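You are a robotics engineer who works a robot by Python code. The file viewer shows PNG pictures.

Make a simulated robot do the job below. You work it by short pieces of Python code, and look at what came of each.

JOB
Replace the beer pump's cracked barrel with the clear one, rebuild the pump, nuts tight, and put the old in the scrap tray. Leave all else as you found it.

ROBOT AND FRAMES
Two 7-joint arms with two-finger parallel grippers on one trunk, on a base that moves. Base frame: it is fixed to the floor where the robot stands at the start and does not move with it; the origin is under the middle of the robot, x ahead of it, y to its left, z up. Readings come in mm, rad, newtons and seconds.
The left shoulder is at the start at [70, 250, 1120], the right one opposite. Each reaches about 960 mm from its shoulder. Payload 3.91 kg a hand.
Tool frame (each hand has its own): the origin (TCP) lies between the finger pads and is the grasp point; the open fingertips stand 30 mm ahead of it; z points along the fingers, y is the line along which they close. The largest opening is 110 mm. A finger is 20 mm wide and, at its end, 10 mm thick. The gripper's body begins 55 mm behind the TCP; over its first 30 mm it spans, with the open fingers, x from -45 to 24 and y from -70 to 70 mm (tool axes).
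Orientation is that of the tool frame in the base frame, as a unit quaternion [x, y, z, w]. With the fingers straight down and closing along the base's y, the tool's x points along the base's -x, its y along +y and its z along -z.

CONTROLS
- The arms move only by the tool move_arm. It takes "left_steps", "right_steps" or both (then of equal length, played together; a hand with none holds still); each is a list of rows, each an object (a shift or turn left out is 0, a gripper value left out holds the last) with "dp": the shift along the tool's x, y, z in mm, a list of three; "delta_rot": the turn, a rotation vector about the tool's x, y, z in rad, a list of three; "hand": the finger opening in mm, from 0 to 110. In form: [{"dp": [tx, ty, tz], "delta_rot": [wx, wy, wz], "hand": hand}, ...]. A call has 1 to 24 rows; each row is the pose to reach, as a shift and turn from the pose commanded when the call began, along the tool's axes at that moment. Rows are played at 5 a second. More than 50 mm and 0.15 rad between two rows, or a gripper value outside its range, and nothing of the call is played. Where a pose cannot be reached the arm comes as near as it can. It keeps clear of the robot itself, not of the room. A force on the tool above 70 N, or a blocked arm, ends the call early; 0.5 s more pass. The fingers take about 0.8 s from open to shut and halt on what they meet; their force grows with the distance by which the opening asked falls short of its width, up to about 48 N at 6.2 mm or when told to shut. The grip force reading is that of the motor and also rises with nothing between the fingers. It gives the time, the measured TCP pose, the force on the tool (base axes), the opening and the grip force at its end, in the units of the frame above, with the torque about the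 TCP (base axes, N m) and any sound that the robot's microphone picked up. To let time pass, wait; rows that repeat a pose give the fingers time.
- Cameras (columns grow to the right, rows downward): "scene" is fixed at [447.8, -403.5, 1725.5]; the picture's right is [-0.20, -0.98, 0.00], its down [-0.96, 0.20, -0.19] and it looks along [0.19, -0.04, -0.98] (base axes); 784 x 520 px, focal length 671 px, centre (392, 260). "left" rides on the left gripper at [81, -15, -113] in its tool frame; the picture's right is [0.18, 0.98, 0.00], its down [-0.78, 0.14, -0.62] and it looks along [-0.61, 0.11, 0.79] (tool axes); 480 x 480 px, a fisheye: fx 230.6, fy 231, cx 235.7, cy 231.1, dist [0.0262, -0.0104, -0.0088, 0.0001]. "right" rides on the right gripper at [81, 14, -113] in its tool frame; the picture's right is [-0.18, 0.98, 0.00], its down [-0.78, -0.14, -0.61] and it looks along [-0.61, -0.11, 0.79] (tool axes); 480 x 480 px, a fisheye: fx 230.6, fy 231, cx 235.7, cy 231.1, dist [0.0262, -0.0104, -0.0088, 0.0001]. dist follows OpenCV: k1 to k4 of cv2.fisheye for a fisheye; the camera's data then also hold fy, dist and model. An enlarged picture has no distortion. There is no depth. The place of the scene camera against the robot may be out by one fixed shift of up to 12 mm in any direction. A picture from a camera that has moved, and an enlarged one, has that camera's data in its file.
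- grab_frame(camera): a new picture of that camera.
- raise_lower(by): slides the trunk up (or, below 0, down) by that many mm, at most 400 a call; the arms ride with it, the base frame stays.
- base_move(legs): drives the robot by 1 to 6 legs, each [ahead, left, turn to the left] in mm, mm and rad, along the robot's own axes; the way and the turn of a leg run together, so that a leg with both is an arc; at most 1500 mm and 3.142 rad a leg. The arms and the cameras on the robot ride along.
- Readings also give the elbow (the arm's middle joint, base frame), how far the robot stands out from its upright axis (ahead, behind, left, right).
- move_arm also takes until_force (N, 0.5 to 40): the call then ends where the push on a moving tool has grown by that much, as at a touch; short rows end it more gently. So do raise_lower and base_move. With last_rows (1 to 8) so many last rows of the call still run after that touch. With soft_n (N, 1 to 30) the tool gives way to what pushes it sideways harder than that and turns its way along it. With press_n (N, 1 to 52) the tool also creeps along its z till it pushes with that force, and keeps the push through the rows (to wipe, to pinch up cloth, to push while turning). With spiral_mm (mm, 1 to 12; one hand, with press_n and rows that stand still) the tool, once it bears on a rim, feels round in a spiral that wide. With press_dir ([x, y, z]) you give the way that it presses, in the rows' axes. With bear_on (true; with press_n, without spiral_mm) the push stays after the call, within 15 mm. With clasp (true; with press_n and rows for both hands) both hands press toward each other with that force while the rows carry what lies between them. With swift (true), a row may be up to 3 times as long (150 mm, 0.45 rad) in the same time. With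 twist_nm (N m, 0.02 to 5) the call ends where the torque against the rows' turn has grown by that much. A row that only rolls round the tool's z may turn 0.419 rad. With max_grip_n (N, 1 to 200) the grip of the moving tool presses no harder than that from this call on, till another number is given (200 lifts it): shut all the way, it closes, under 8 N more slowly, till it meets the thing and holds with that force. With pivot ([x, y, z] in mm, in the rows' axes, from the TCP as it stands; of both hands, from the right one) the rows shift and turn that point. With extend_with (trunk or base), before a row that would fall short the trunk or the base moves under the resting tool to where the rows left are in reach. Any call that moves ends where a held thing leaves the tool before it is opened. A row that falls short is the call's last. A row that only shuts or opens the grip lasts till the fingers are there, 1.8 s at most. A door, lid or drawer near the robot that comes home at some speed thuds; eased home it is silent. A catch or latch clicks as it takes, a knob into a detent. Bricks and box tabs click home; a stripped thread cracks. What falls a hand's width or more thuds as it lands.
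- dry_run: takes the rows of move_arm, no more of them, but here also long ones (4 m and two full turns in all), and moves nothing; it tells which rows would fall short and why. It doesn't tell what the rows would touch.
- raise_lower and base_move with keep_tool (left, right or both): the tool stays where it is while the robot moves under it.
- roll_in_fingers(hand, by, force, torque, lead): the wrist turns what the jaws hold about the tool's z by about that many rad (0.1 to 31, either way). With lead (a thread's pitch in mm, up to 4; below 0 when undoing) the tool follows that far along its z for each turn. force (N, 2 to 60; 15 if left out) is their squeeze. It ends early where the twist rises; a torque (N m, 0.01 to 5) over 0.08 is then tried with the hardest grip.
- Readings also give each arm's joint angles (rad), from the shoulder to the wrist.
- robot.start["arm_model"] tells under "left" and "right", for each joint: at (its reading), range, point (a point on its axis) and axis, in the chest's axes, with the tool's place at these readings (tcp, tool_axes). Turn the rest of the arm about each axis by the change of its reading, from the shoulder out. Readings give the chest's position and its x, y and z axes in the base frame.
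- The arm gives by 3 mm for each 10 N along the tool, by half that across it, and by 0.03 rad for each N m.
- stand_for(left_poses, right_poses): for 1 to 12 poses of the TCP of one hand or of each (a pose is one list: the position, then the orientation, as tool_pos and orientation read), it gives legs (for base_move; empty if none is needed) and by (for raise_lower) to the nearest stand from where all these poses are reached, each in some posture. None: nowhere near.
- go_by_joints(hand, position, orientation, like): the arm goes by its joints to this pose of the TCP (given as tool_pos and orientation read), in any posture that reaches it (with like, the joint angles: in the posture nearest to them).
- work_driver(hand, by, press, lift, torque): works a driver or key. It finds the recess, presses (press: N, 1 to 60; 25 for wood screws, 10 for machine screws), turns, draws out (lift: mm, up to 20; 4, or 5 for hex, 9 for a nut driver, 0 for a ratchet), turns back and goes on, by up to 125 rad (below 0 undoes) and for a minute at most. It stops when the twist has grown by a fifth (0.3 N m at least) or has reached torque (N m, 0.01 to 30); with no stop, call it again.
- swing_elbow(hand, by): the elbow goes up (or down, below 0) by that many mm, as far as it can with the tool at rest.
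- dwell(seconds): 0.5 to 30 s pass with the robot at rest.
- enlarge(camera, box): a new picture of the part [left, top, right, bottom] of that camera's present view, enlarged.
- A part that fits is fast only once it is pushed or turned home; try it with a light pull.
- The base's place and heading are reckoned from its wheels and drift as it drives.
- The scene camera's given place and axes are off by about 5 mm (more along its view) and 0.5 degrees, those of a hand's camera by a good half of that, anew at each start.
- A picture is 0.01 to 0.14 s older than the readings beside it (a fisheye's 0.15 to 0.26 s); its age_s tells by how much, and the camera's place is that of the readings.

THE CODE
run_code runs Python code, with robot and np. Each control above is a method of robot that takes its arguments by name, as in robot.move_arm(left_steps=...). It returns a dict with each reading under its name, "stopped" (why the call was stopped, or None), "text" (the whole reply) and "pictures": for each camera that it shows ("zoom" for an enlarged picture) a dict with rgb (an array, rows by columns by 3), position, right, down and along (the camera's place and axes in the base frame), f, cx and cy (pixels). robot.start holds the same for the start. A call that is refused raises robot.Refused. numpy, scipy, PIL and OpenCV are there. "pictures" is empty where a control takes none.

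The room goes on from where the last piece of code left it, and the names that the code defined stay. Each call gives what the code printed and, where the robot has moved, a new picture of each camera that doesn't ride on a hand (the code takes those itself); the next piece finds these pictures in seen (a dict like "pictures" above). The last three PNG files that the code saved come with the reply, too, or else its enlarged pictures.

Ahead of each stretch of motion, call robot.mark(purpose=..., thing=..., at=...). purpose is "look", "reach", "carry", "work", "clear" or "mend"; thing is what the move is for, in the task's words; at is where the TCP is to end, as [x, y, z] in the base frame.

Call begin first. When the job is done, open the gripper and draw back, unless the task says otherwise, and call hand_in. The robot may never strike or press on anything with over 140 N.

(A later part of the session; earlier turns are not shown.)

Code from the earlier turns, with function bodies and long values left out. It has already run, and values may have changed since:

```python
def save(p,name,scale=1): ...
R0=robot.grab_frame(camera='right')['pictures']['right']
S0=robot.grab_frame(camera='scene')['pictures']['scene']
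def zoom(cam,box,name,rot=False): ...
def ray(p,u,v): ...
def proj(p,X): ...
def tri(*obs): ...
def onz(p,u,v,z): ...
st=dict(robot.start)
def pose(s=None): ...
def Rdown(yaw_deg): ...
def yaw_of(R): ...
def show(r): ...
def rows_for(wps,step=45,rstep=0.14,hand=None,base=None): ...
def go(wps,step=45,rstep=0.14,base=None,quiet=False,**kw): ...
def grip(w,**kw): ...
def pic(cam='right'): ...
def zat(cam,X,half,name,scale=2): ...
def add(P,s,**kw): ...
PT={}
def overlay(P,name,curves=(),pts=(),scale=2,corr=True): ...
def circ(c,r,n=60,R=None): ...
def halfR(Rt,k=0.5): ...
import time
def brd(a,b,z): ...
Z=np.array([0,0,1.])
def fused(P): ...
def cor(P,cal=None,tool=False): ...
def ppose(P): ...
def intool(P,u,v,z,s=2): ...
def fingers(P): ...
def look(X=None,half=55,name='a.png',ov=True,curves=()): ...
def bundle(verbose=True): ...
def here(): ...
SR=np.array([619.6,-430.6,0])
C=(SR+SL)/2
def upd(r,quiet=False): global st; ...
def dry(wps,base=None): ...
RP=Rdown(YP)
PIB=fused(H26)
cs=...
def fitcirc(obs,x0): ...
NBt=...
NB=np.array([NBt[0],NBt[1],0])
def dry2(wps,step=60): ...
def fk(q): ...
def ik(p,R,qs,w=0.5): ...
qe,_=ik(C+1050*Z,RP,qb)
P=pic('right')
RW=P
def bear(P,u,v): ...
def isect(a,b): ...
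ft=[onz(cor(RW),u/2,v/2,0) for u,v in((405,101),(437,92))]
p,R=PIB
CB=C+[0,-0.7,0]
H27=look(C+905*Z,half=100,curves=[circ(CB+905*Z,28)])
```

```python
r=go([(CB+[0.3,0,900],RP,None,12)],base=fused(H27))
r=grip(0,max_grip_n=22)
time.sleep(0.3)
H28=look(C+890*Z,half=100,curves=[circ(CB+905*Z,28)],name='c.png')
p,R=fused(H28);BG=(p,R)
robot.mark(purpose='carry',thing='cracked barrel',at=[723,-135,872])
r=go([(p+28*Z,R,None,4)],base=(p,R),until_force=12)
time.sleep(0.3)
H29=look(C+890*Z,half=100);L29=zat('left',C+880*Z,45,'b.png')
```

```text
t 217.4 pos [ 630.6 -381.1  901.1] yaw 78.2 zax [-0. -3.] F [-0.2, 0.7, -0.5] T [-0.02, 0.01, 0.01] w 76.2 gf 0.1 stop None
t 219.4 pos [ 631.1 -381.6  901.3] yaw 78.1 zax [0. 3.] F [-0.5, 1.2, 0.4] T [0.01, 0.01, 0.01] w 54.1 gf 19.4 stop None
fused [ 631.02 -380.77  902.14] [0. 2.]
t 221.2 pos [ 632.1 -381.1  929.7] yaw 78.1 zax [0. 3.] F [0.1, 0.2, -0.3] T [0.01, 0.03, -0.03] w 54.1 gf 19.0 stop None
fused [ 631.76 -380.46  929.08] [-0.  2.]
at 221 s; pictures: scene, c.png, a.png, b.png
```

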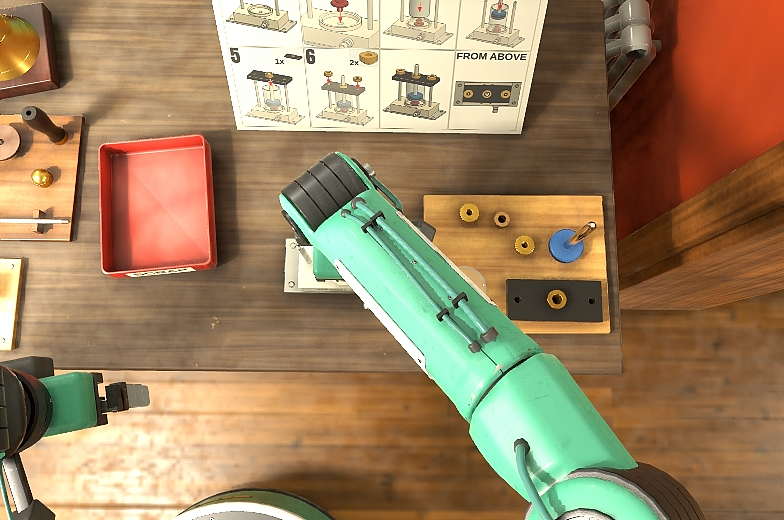

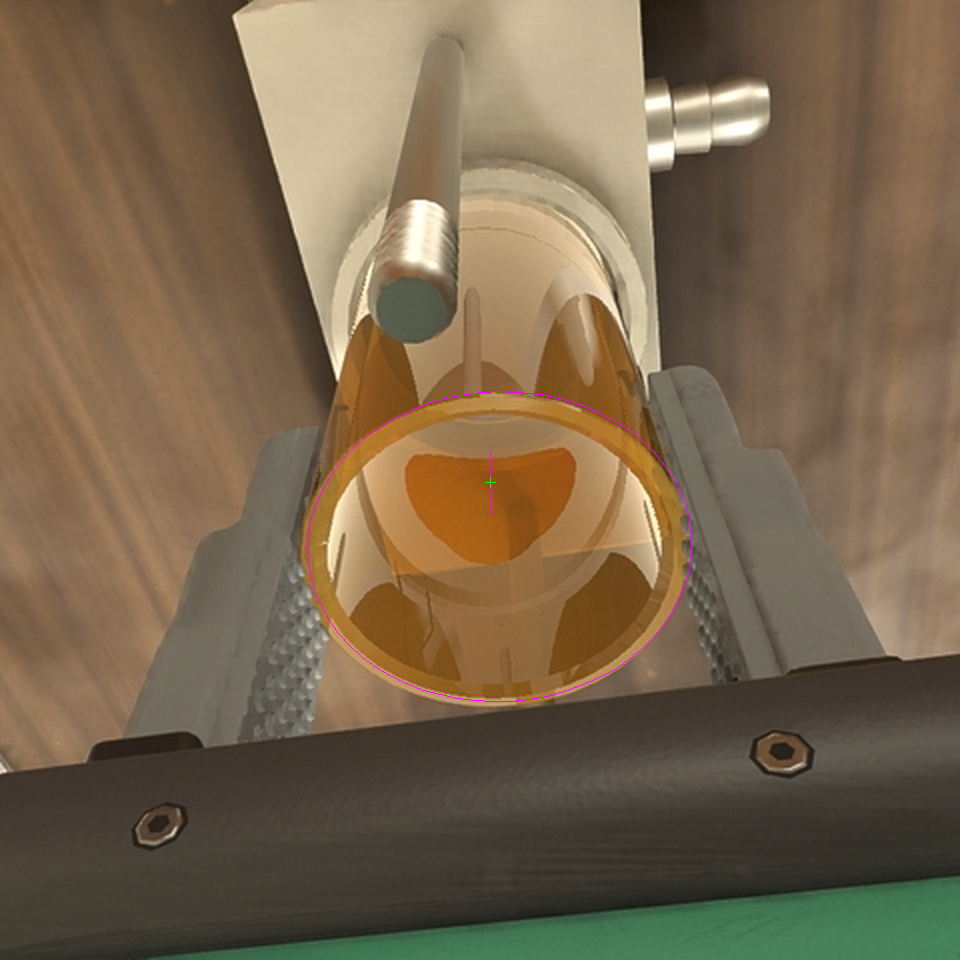

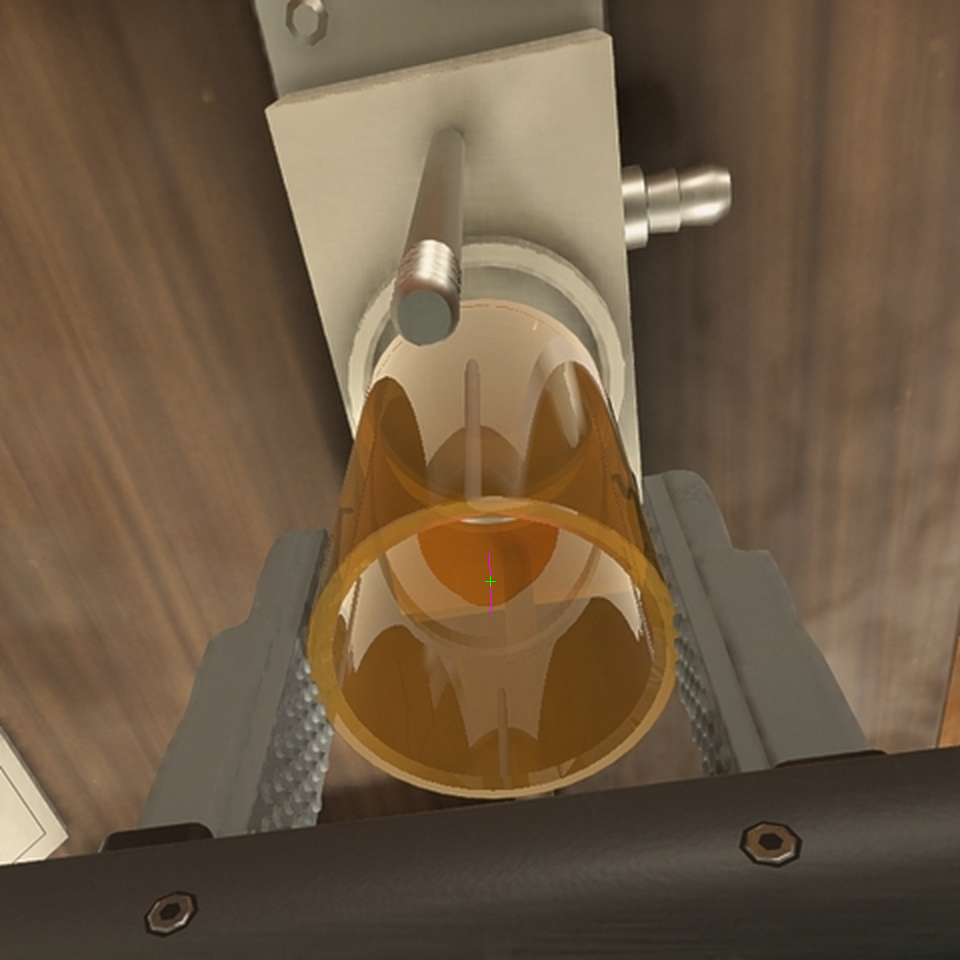

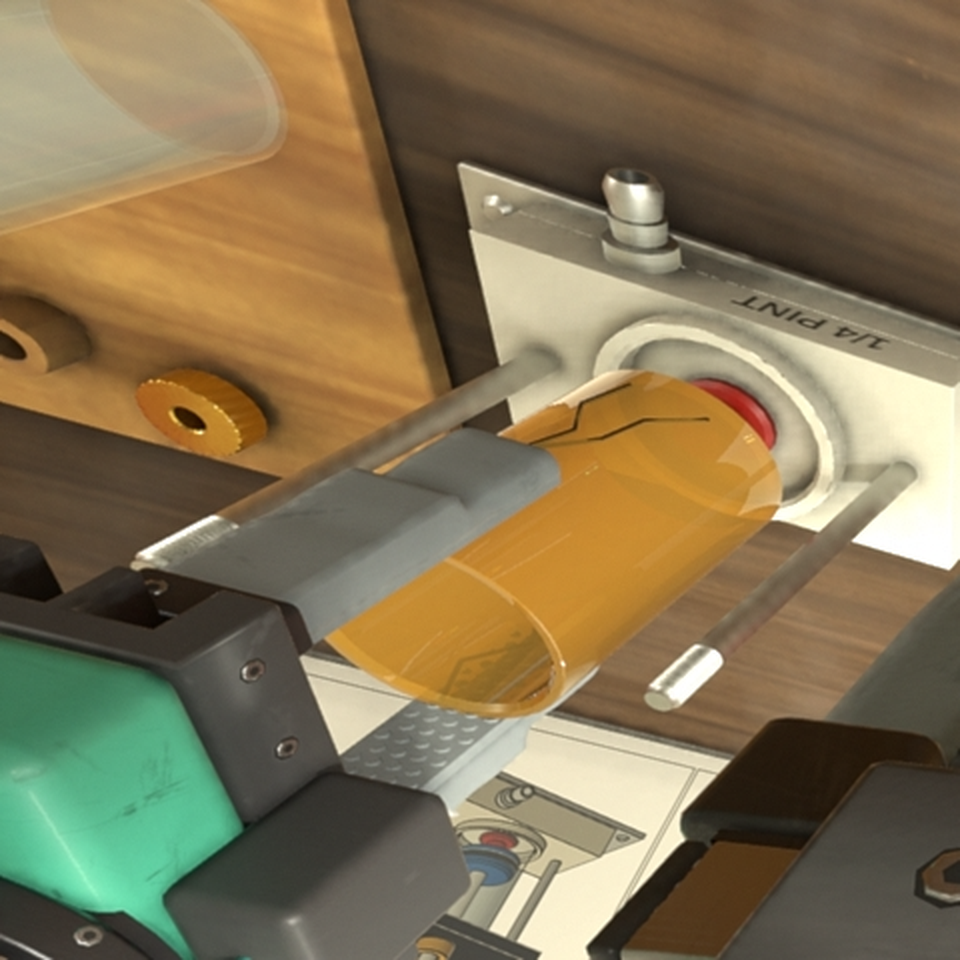

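```python
robot.mark(purpose='carry',thing='cracked barrel',at=[739,-135,872])
r=go([([645,-385,1050],RP,None,32)],base=fused(H29))
r=upd(robot.base_move(legs=[[0,0,float(np.radians(20.5))]]));print(r['robot x, y, heading'])
time.sleep(0.3)
p,R=pose()
H30=look([p[0],p[1],850],half=90,curves=[circ([p[0],p[1],781],28),np.array([c[0] for c in cs+cs[:1]])])
```

```text
t 223.1 pos [ 642.6 -385.  1048.7] yaw 78.1 zax [0. 3.] F [0.4, 0.2, -0.4] T [0.01, -0.02, 0.0] w 54.1 gf 19.7 stop None
t 224.4 pos [ 738.4 -138.  1049.6] yaw 98.4 zax [-3. -0.] F [-0.8, 0.3, -1.0] T [-0.07, 0.01, -0.01] w 54.1 gf 19.0 stop None
[1.5, -0.3, 0.353]
fused [ 737.19 -137.45 1050.17] [-2. -1.]
at 224 s; pictures: scene, a.png
```

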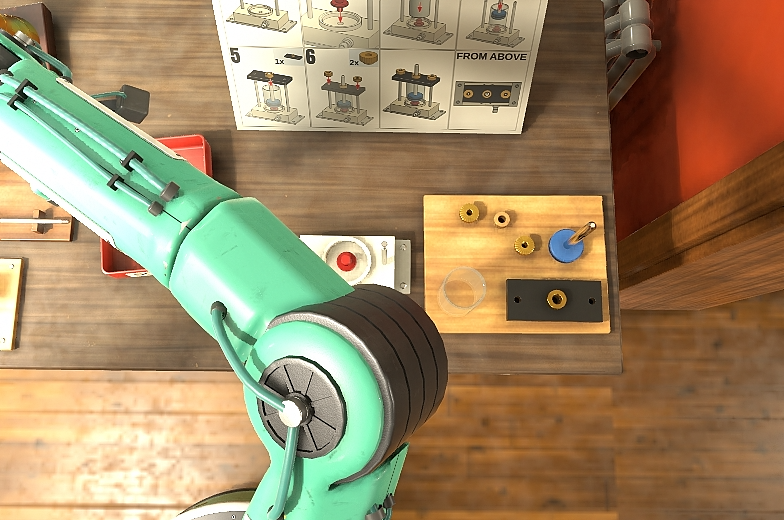

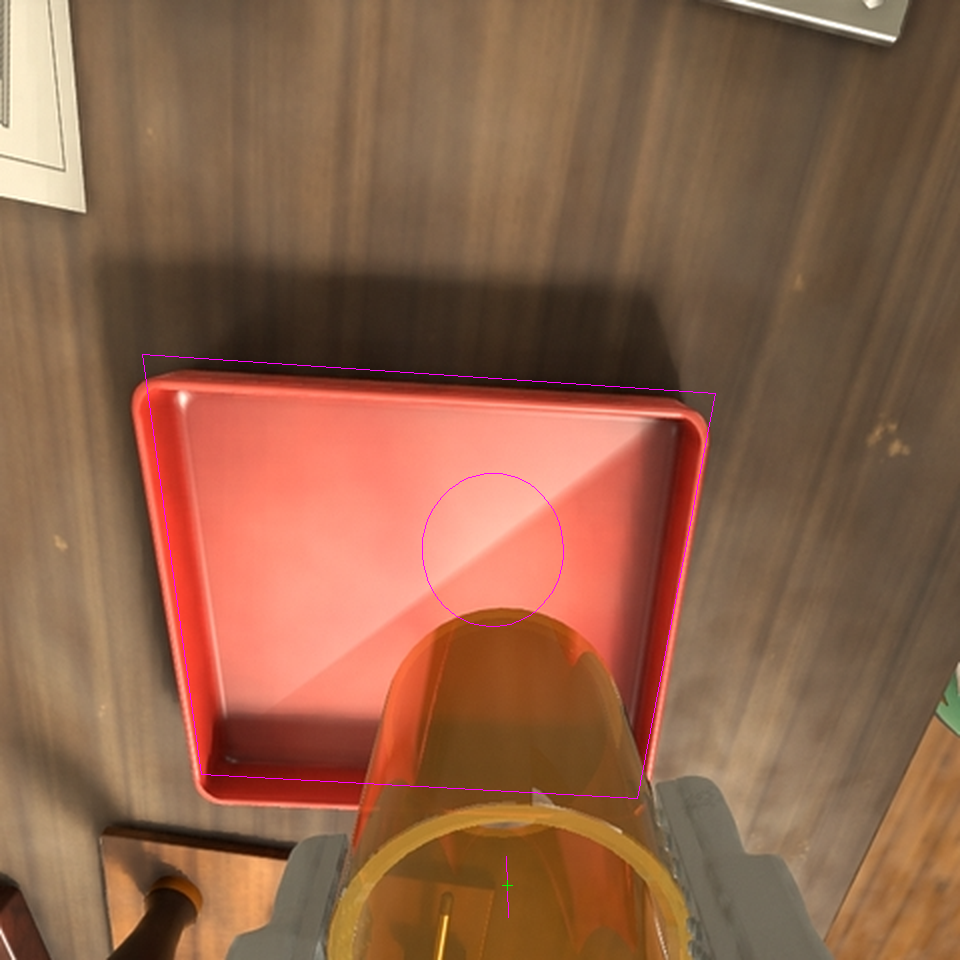

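```python
p,R=fused(H30);T0=np.array([p[0],p[1],0])
t=dry([(T0+900*Z,R),(T0+860*Z,R)],(p,R));print(t);assert 'every' in t
r=go([(T0+882*Z,R,None,35)],base=(p,R))
r=go([(pose()[0]+[0,0,-24],None,None,1.5)],until_force=3)
assert r['stopped']
TZ=here()[0];print(TZ)
robot.mark(purpose='clear',thing='cracked barrel',at=(T0+1000*Z).tolist())
r=grip(76)
r=go([(pose()[0]+50*Z,None,None,25),(T0+1005*Z,None)])
time.sleep(0.3)
H31=look(T0+850*Z,half=90,ov=False)
```

```text
every row is in reach
t 226.5 pos [ 738.6 -142.   881.6] yaw 98.4 zax [-2.  4.] F [0.0, 0.3, -0.9] T [0.02, -0.01, -0.03] w 54.1 gf 19.3 stop None
t 229.0 pos [ 738.1 -139.8  871.7] yaw 98.4 zax [-2.  1.] F [-1.2, 0.6, 1.9] T [-0.02, -0.03, 0.0] w 54.1 gf 18.8 stop stopped in row 10 (right hand): the force on the tool changed by as much as was asked; the commanded pose now lies on the row's line, as far along as the tool got
[ 738.25 -139.08  870.91]
t 229.5 pos [ 738.7 -140.6  869.3] yaw 98.4 zax [-5.  4.] F [0.5, -0.1, 0.9] T [0.03, 0.01, 0.04] w 75.8 gf 0.0 stop None
t 231.3 pos [ 733.2 -136.3 1007. ] yaw 98.4 zax [-2.  4.] F [0.5, -0.2, -0.2] T [0.01, 0.0, 0.01] w 75.8 gf 0.1 stop None
fused [ 732.94 -135.7  1006.81] [-2.  4.]
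at 231 s; pictures: scene, a.png
```

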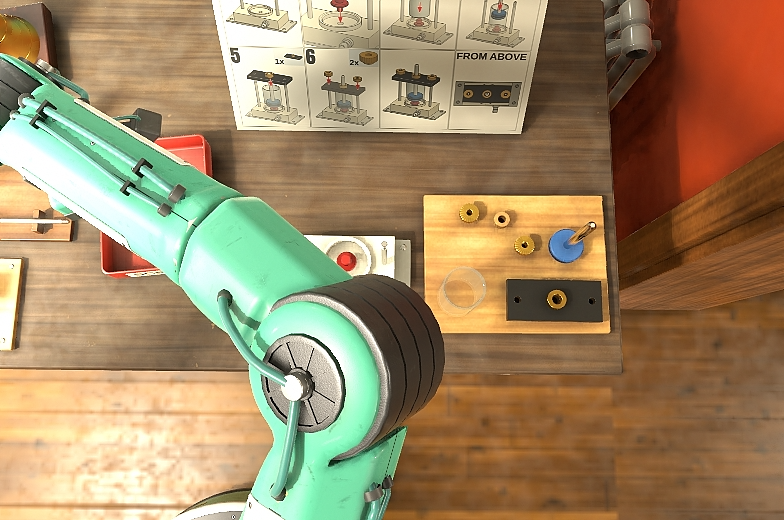

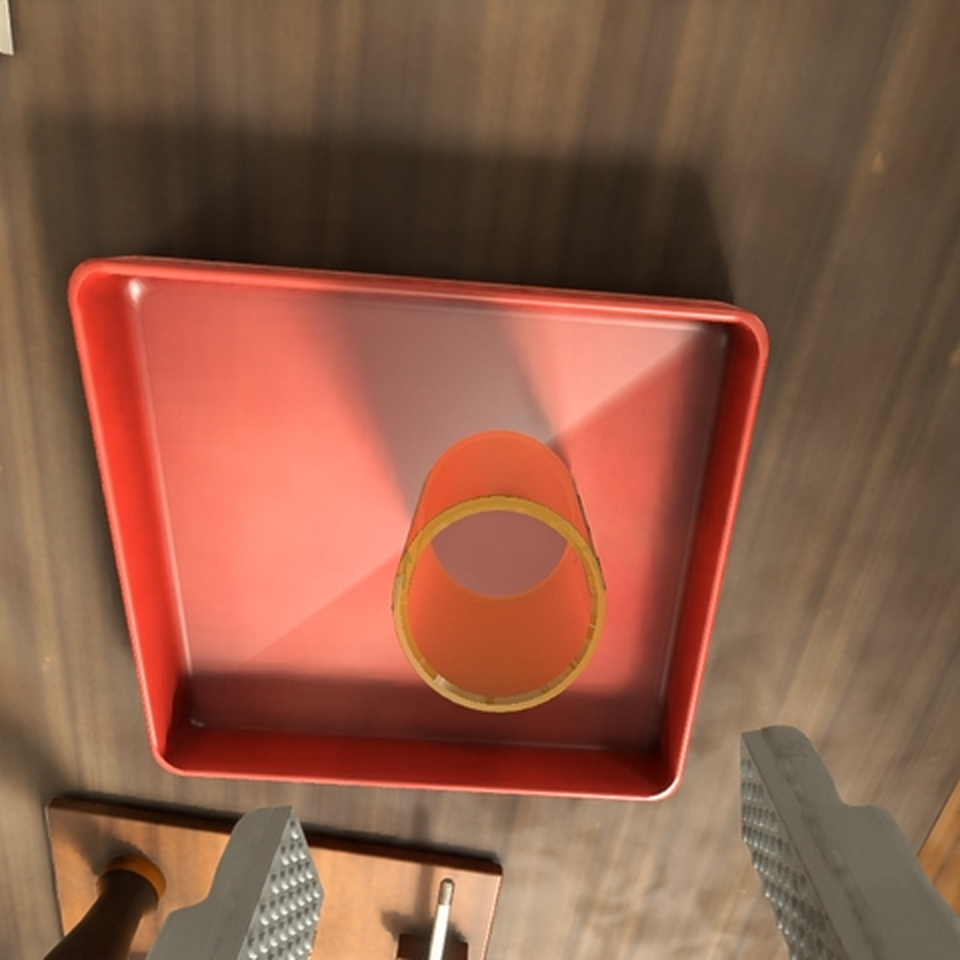

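```python
robot.mark(purpose='reach',thing='clear barrel',at=(NB+878*Z).tolist())
r=upd(robot.base_move(legs=[[0,0,-0.353]]));print(r['robot x, y, heading'])
time.sleep(0.5)
H32=look([610,-440,830],half=105,ov=False)
overlay(H32,'a.png',[circ(NBt,28)],[PT[k] for k in('sL','sR','bBR','bFR','bFL','scBR','scFR','scFL','boFL','boBL','hold')])
SP4=zoom('scene',[270,200,430,320],'b.png')
```

```text
t 232.9 pos [ 642.3 -379.7 1007.2] yaw 78.1 zax [-1.  4.] F [0.9, 0.2, 0.2] T [-0.03, -0.01, 0.02] w 75.8 gf 0.1 stop None
[-0.8, -1.4, 0.002]
fused [ 642.71 -379.34 1006.99] [-1.  3.]
at 233 s; pictures: scene, a.png, b.png
```

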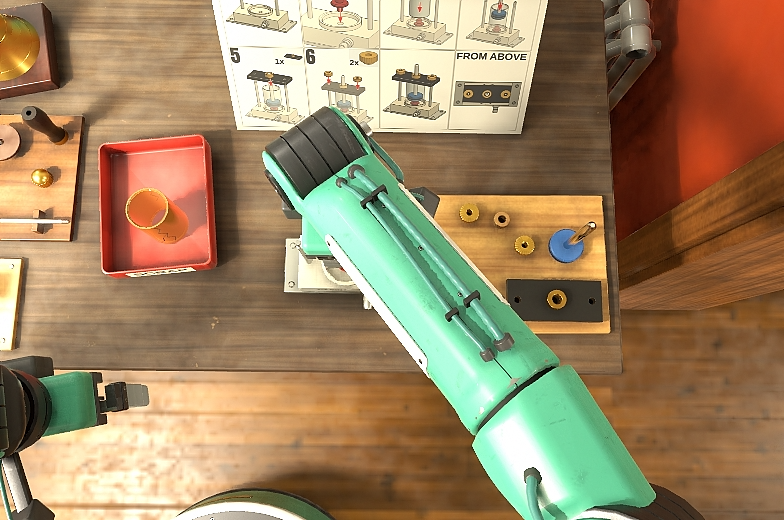

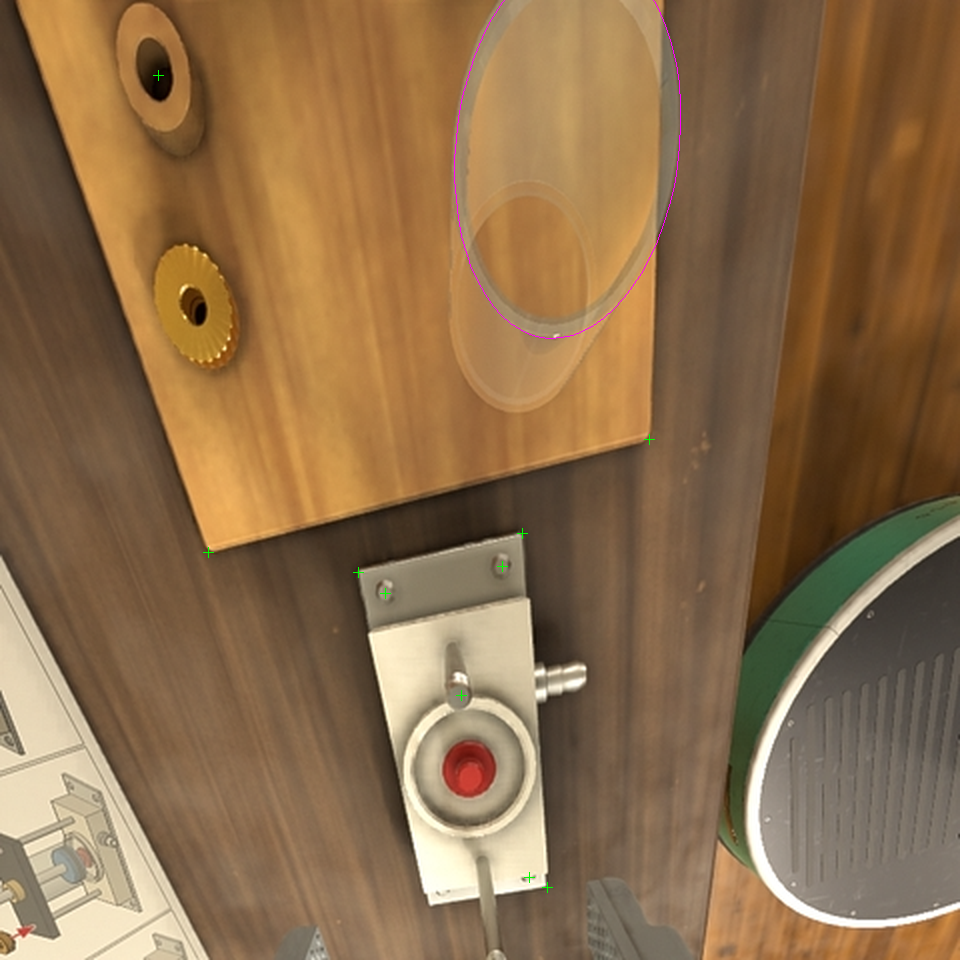

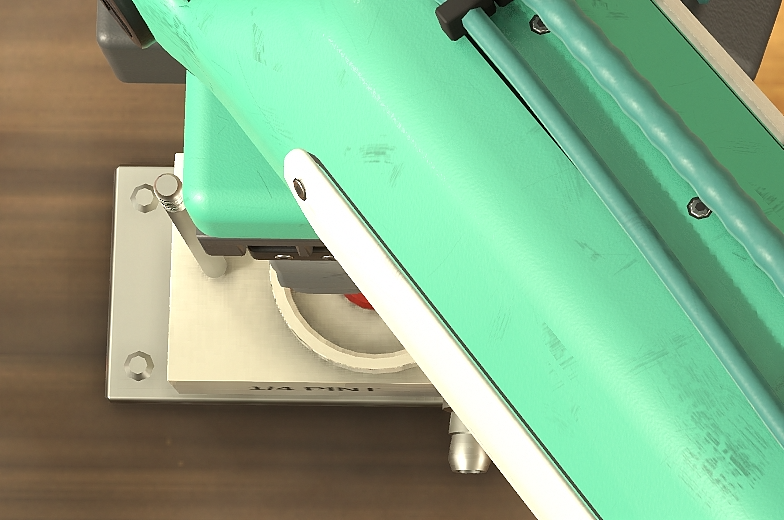

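```python
p,R=fused(H32)
r=go([(NB+[25,40,1000],RP,78),(NB+[2,3,965],RP,78),(NB+925*Z,RP,78,16)],base=(p,R))
time.sleep(0.3)
H33=look(NBt,half=80,curves=[circ(NBt,28),circ(NB+789*Z,28)])
```

```text
t 235.6 pos [ 556.3 -525.1  925.9] yaw 78.2 zax [-2.  6.] F [0.3, -0.1, -0.5] T [0.0, -0.01, 0.01] w 79.2 gf 0.0 stop None
fused [ 555.71 -524.1   925.96] [-2.  5.]
at 236 s; pictures: scene, a.png
```

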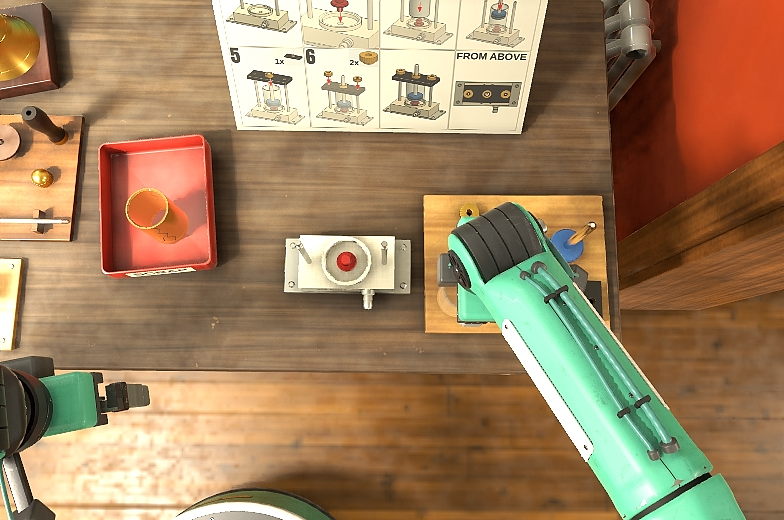

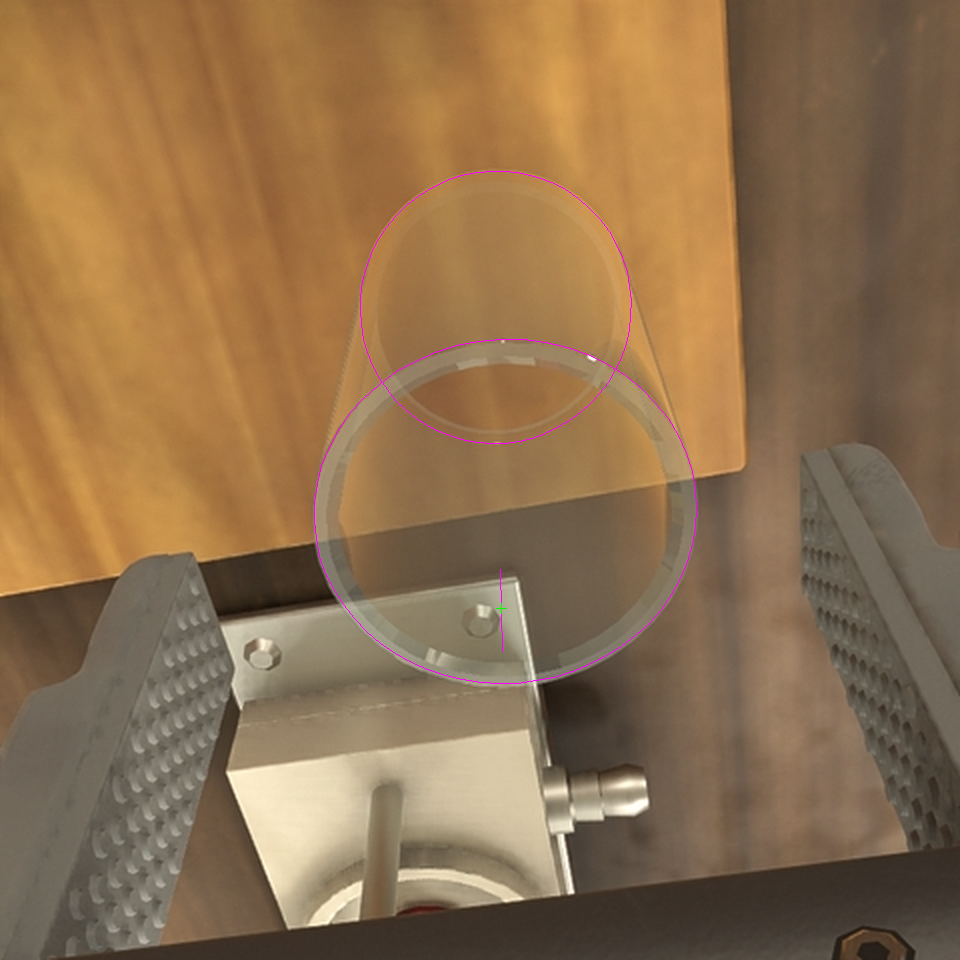

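```python
p,R=fused(H33)
r=go([(NB+[0,-0.3,877],halfR(RP,0.6),None,12)],base=(p,R))
r=grip(0,max_grip_n=26)
time.sleep(0.3)
H34=look(NBt-20*Z,half=100,curves=[circ(NBt,28),circ(NB+789*Z,28)],name='c.png')
p,R=fused(H34);NBG=(p,R)
CB=C+[0.5,-0.6,0]
robot.mark(purpose='carry',thing='clear barrel',at=(CB+901*Z).tolist())
r=go([(p+25*Z,R,None,13),(p+[10,15,135],R),(p+[35,65,172],R),(CB+[-5,-10,1048],R),(CB+1020*Z,R,None,30),(CB+(p[2]+24+16)*Z,R,None,20)],base=(p,R))
time.sleep(0.3)
H35=look(C+850*Z,half=85,ov=False);L35=zat('left',C+830*Z,28,'b.png')
```

```text
t 237.7 pos [ 554.5 -523.5  877.3] yaw 78.2 zax [ 2. -6.] F [-0.1, -0.8, 0.1] T [0.0, -0.01, 0.0] w 79.2 gf 0.0 stop None
t 239.9 pos [ 554.  -523.4  877.6] yaw 78.2 zax [-2. -1.] F [0.5, -0.5, 1.8] T [-0.04, -0.02, 0.0] w 53.8 gf 24.9 stop None
fused [ 554.41 -522.68  876.51] [-1. -1.]
t 243.9 pos [ 630.3 -378.9  915.5] yaw 78.1 zax [ 4. -5.] F [0.7, 0.5, -0.2] T [-0.02, 0.01, 0.01] w 53.8 gf 24.3 stop None
fused [ 630.8  -378.22  915.74] [ 3. -3.]
at 244 s; pictures: scene, c.png, a.png, b.png
```

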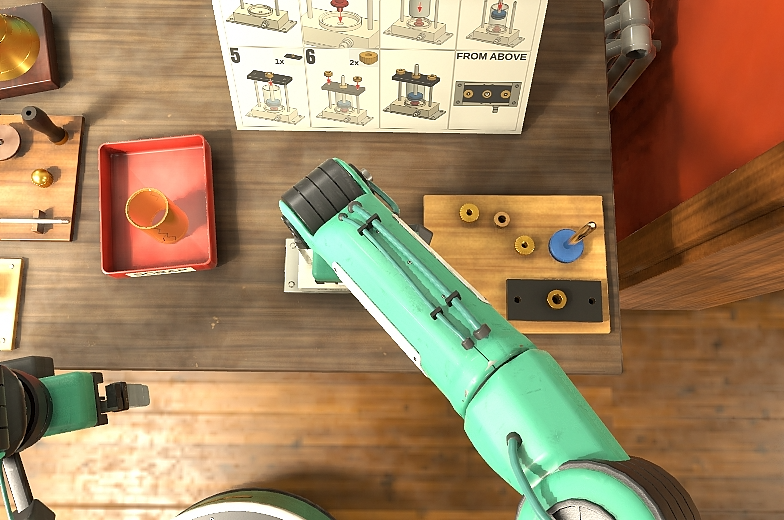

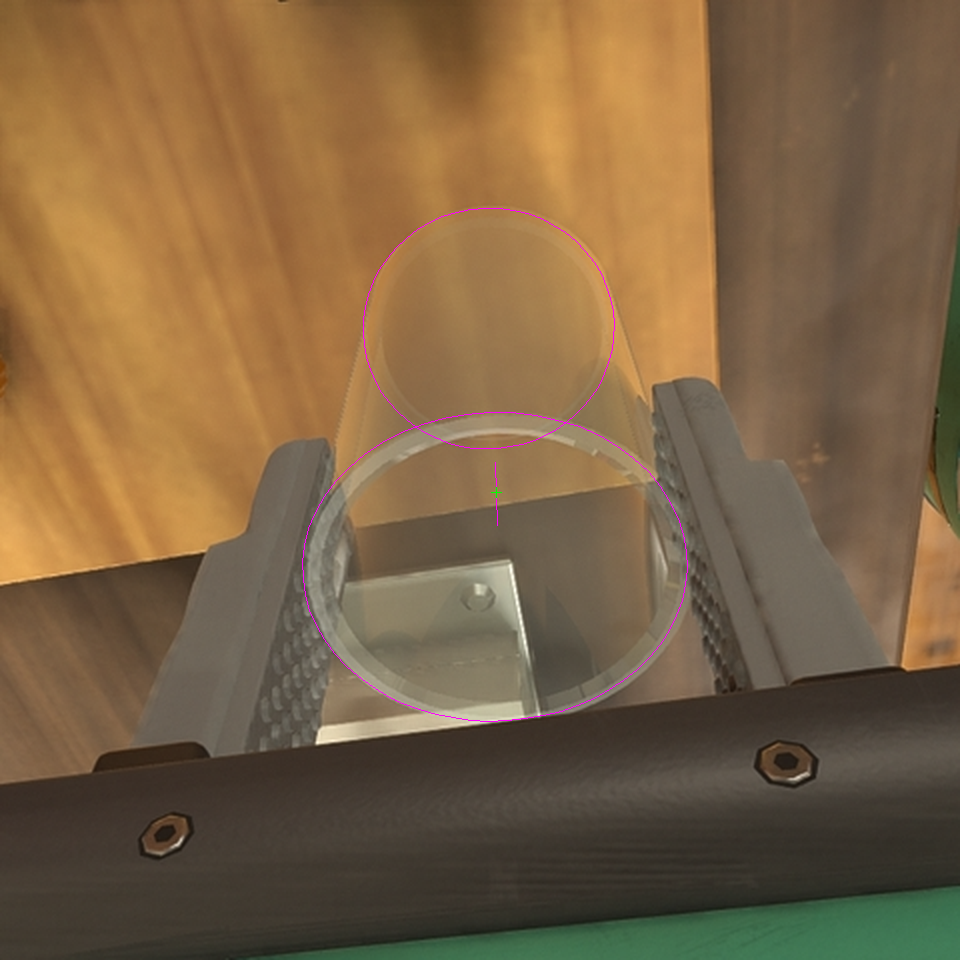

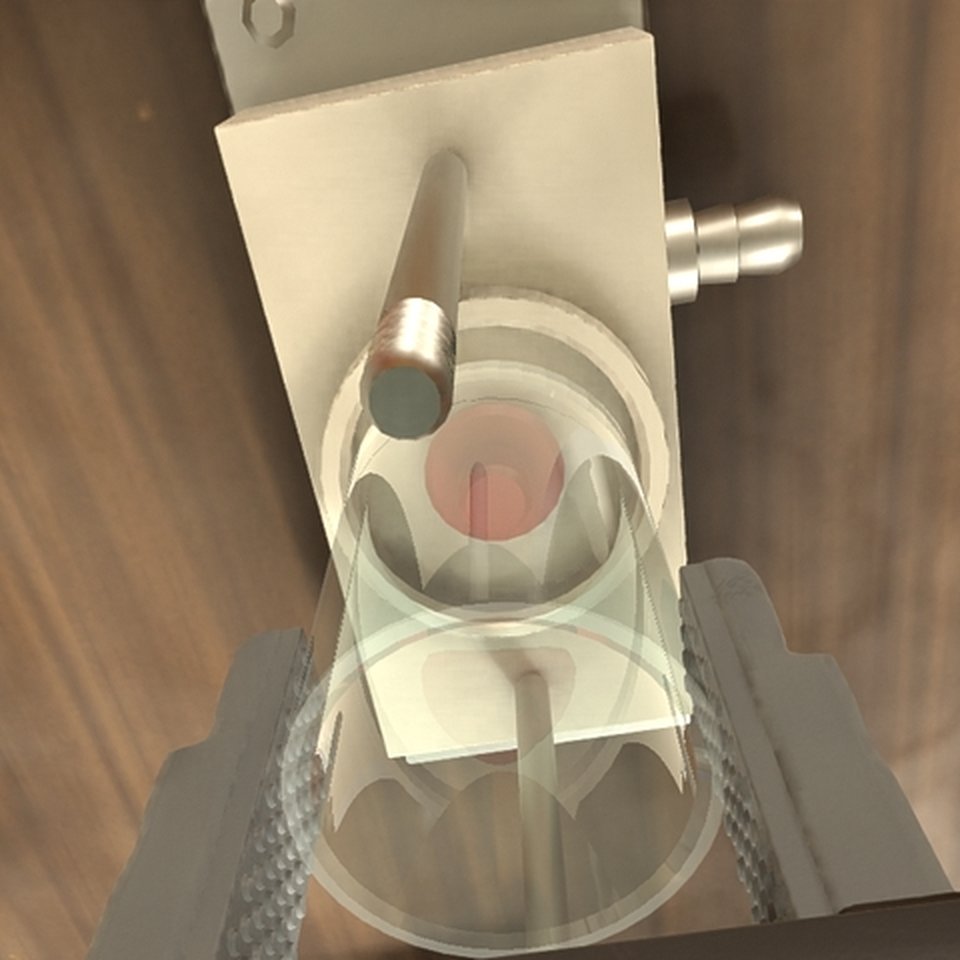

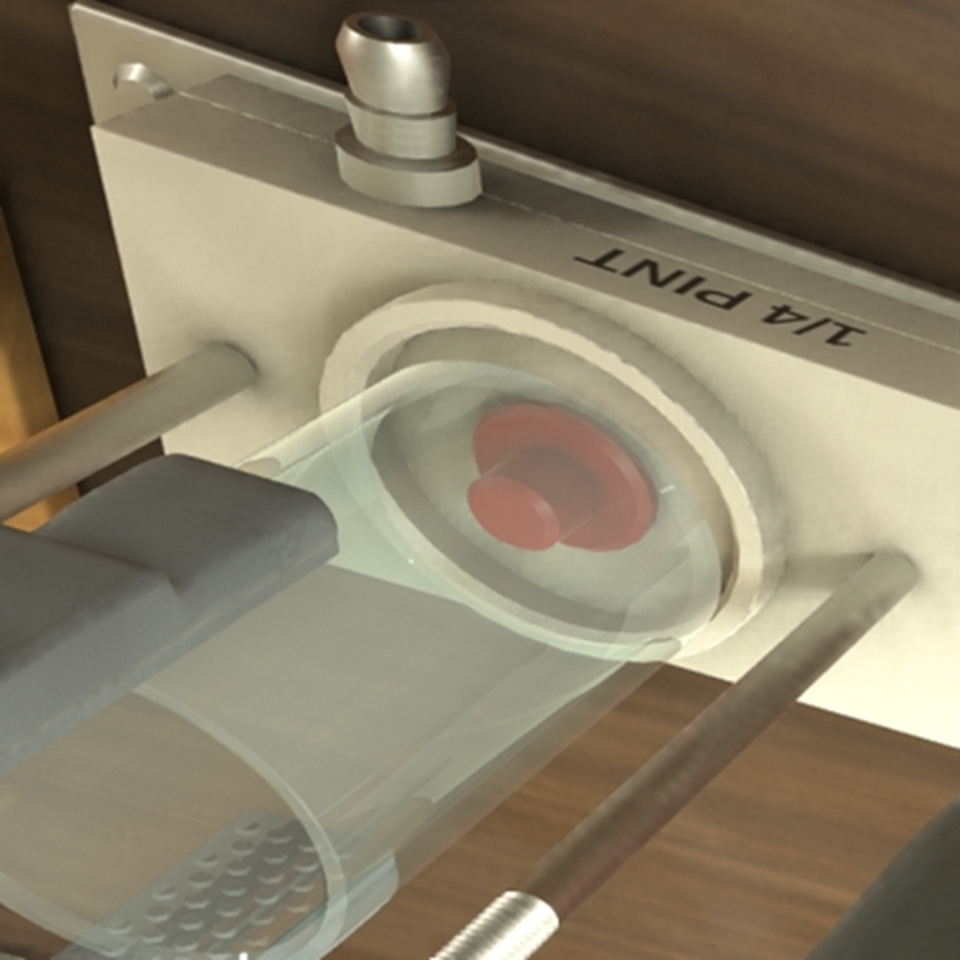

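```python
p,R=NBG;bt=R.inv().apply(NB+789*Z-p);print('bottom in tool',bt)
p,R=fused(H35);bw=p+R.apply(bt);print('bottom',bw)
s=onz(cor(H35),405/2,400/2,935.5);print('stud',s,s-SR)
v=onz(cor(H35),495/2,471/2,816);print('valve',v)
Cn=C+(s-SR)*[1,1,0]
overlay(H35,'a.png',[circ(bw,28),circ(Cn+819*Z,34),circ(Cn+813*Z,29)])
overlay(L35,'b.png',[circ(bw,28),circ(C+819*Z,34)])
```

```text
bottom in tool [-0.97 -0.82 87.51]
bottom [ 632.1  -377.71  828.23]
stud [ 619.46 -431.16  935.5 ] [ -0.14  -0.56 935.5 ]
valve [ 629.8  -380.89  816.  ]
at 244 s; pictures: a.png, b.png
```

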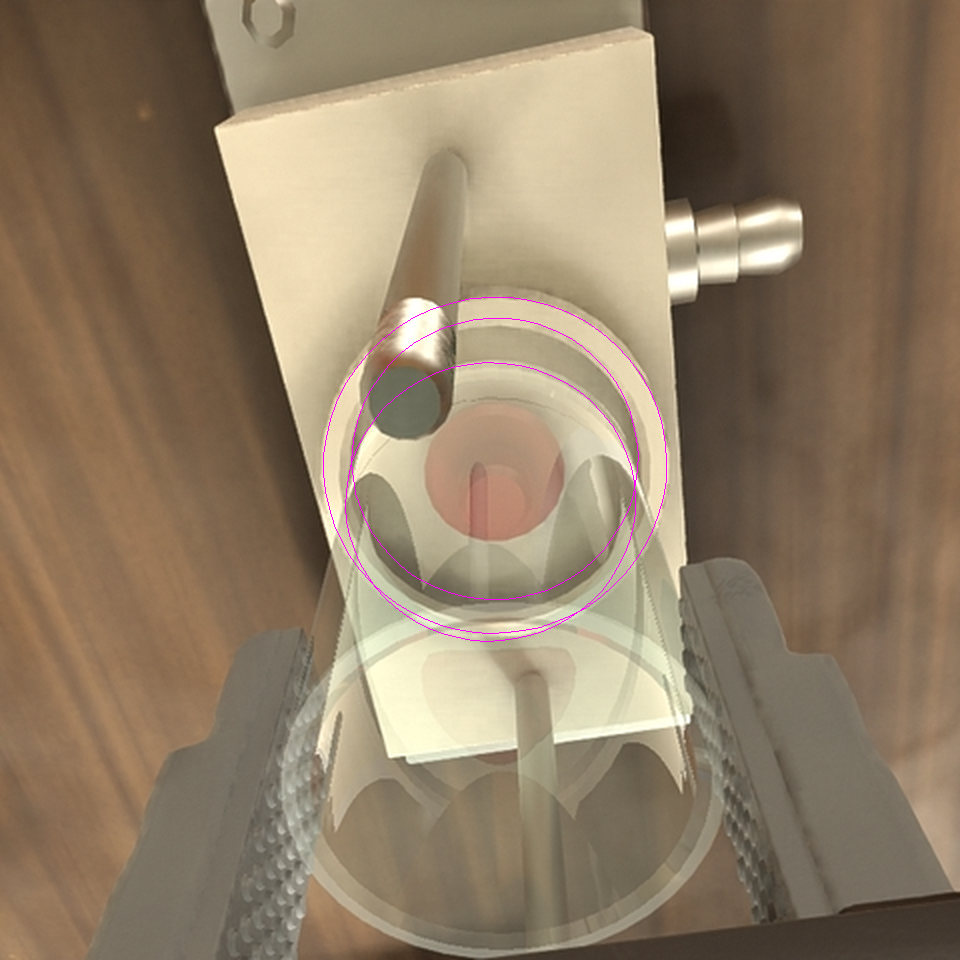

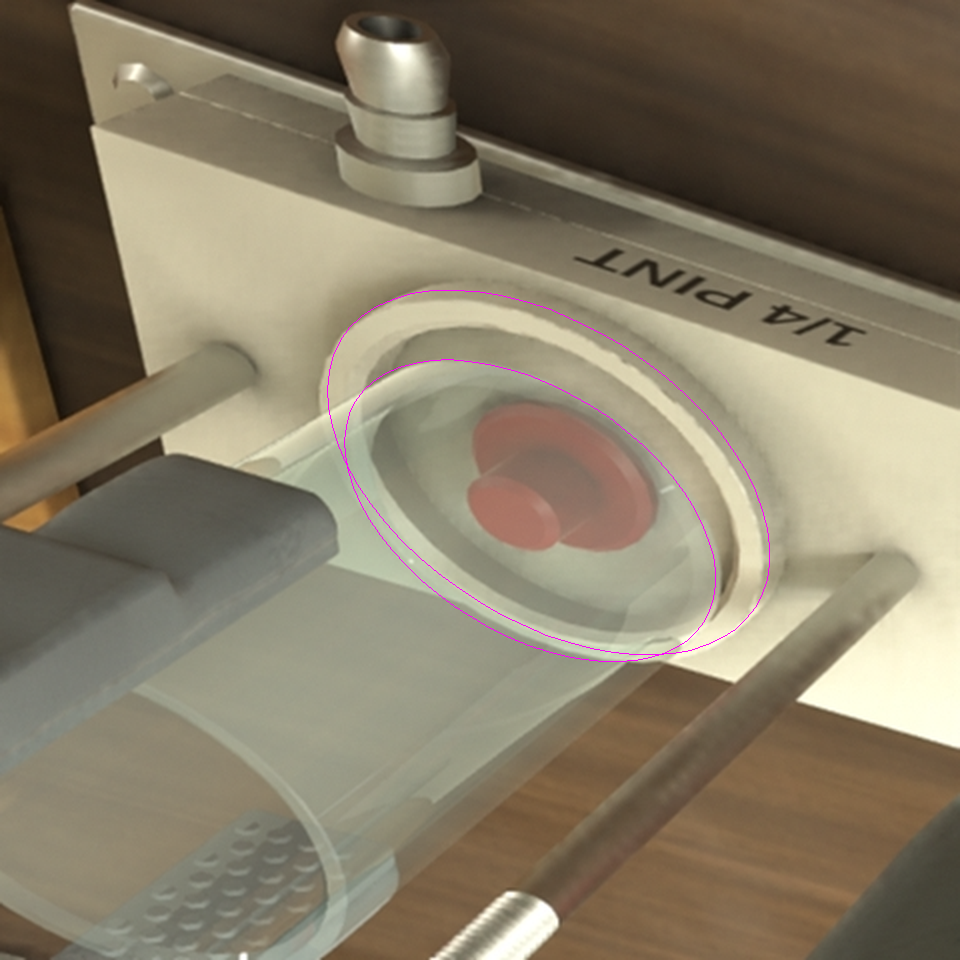

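```python
p,R=fused(H35);d=np.array([-2.0,-2.5,0])
r=go([(p+d-3*Z,R,None,2.5),(p+d-24*Z,R,None,1.4)],base=(p,R),until_force=7)
time.sleep(0.3)
H36=look(C+850*Z,half=85,ov=False);L36=zat('left',C+860*Z,36,'b.png');overlay(L36,'b.png',[circ(C+905*Z,28),circ(C+813*Z,28)])
```

```text
t 247.6 pos [ 629.1 -382.   901.7] yaw 78.2 zax [-2. -1.] F [0.5, 0.7, 1.5] T [0.01, -0.02, -0.04] w 53.8 gf 24.9 stop stopped in row 16 (right hand): the force on the tool changed by as much as was asked; the commanded pose now lies on the row's line, as far along as the tool got
fused [ 629.36 -381.61  900.54] [-2. -1.]
at 248 s; pictures: scene, a.png, b.png
```

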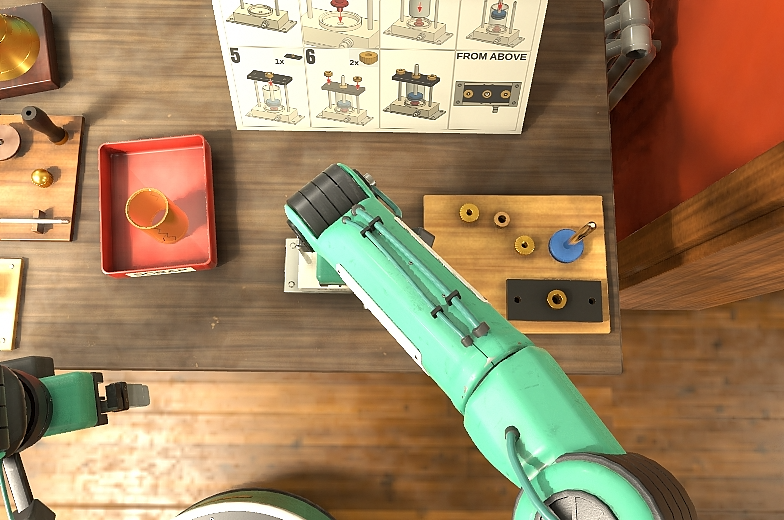

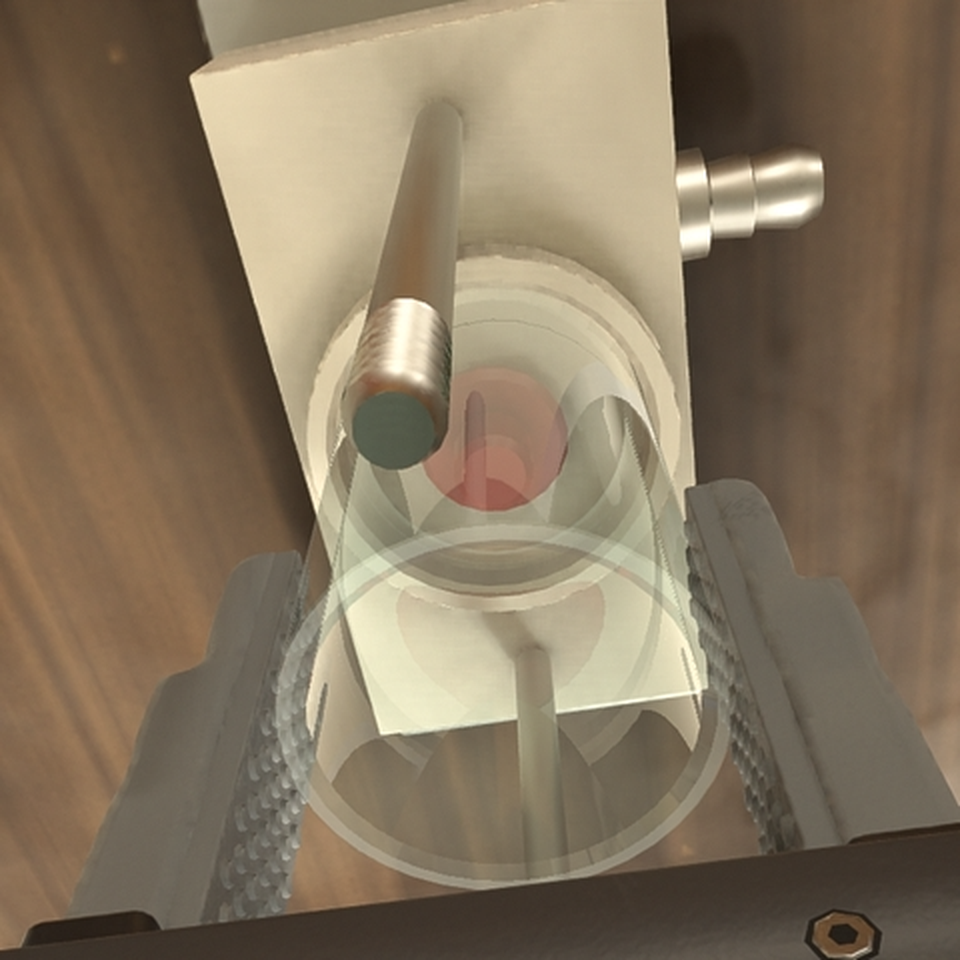

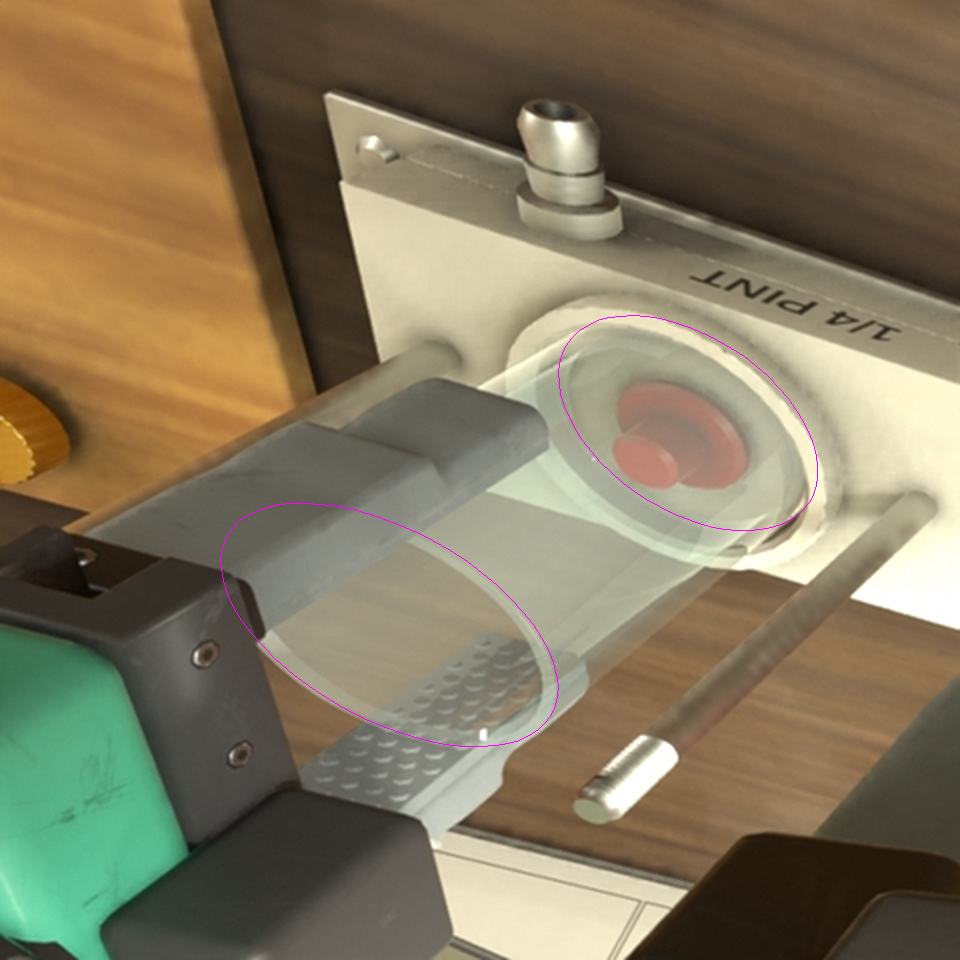

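```python
p,R=fused(H36)
robot.mark(purpose='clear',thing='clear barrel',at=(p+85*Z).tolist())
r=grip(76,max_grip_n=200)
q=PIB[0]
robot.mark(purpose='reach',thing='piston rod',at=q.tolist())
r=go([(p+85*Z,R,None,29),(p+[-4,-40,100],RP,40),(q+[3,30,85],RP,40),(q+68*Z,RP,40,20),(q+25*Z,RP,40,15)],base=(p,R))
time.sleep(0.3)
H37=look(q-30*Z,half=85,curves=[circ(q-102*Z,23.5),circ(q+17.3*Z,2.6)])
SP5=zoom('scene',[290,215,400,305],'x.jpg');SP5['cam']='scene';SP5['st']=st
overlay(SP5,'b.png',[circ(C+905*Z,28)],scale=1)
```

```text
t 248.7 pos [ 629.9 -380.9  900.3] yaw 78.2 zax [-3.  0.] F [-0.4, -0.7, -0.2] T [-0.01, 0.01, 0.0] w 75.8 gf 0.0 stop None
t 252.3 pos [ 595.5 -690.3  930.1] yaw 78.4 zax [0. 0.] F [0.6, 0.2, -0.6] T [0.02, -0.03, -0.01] w 39.7 gf 0.1 stop None
fused [ 596.05 -689.52  931.  ] [-1.  0.]
at 252 s; pictures: scene, a.png, b.png
```

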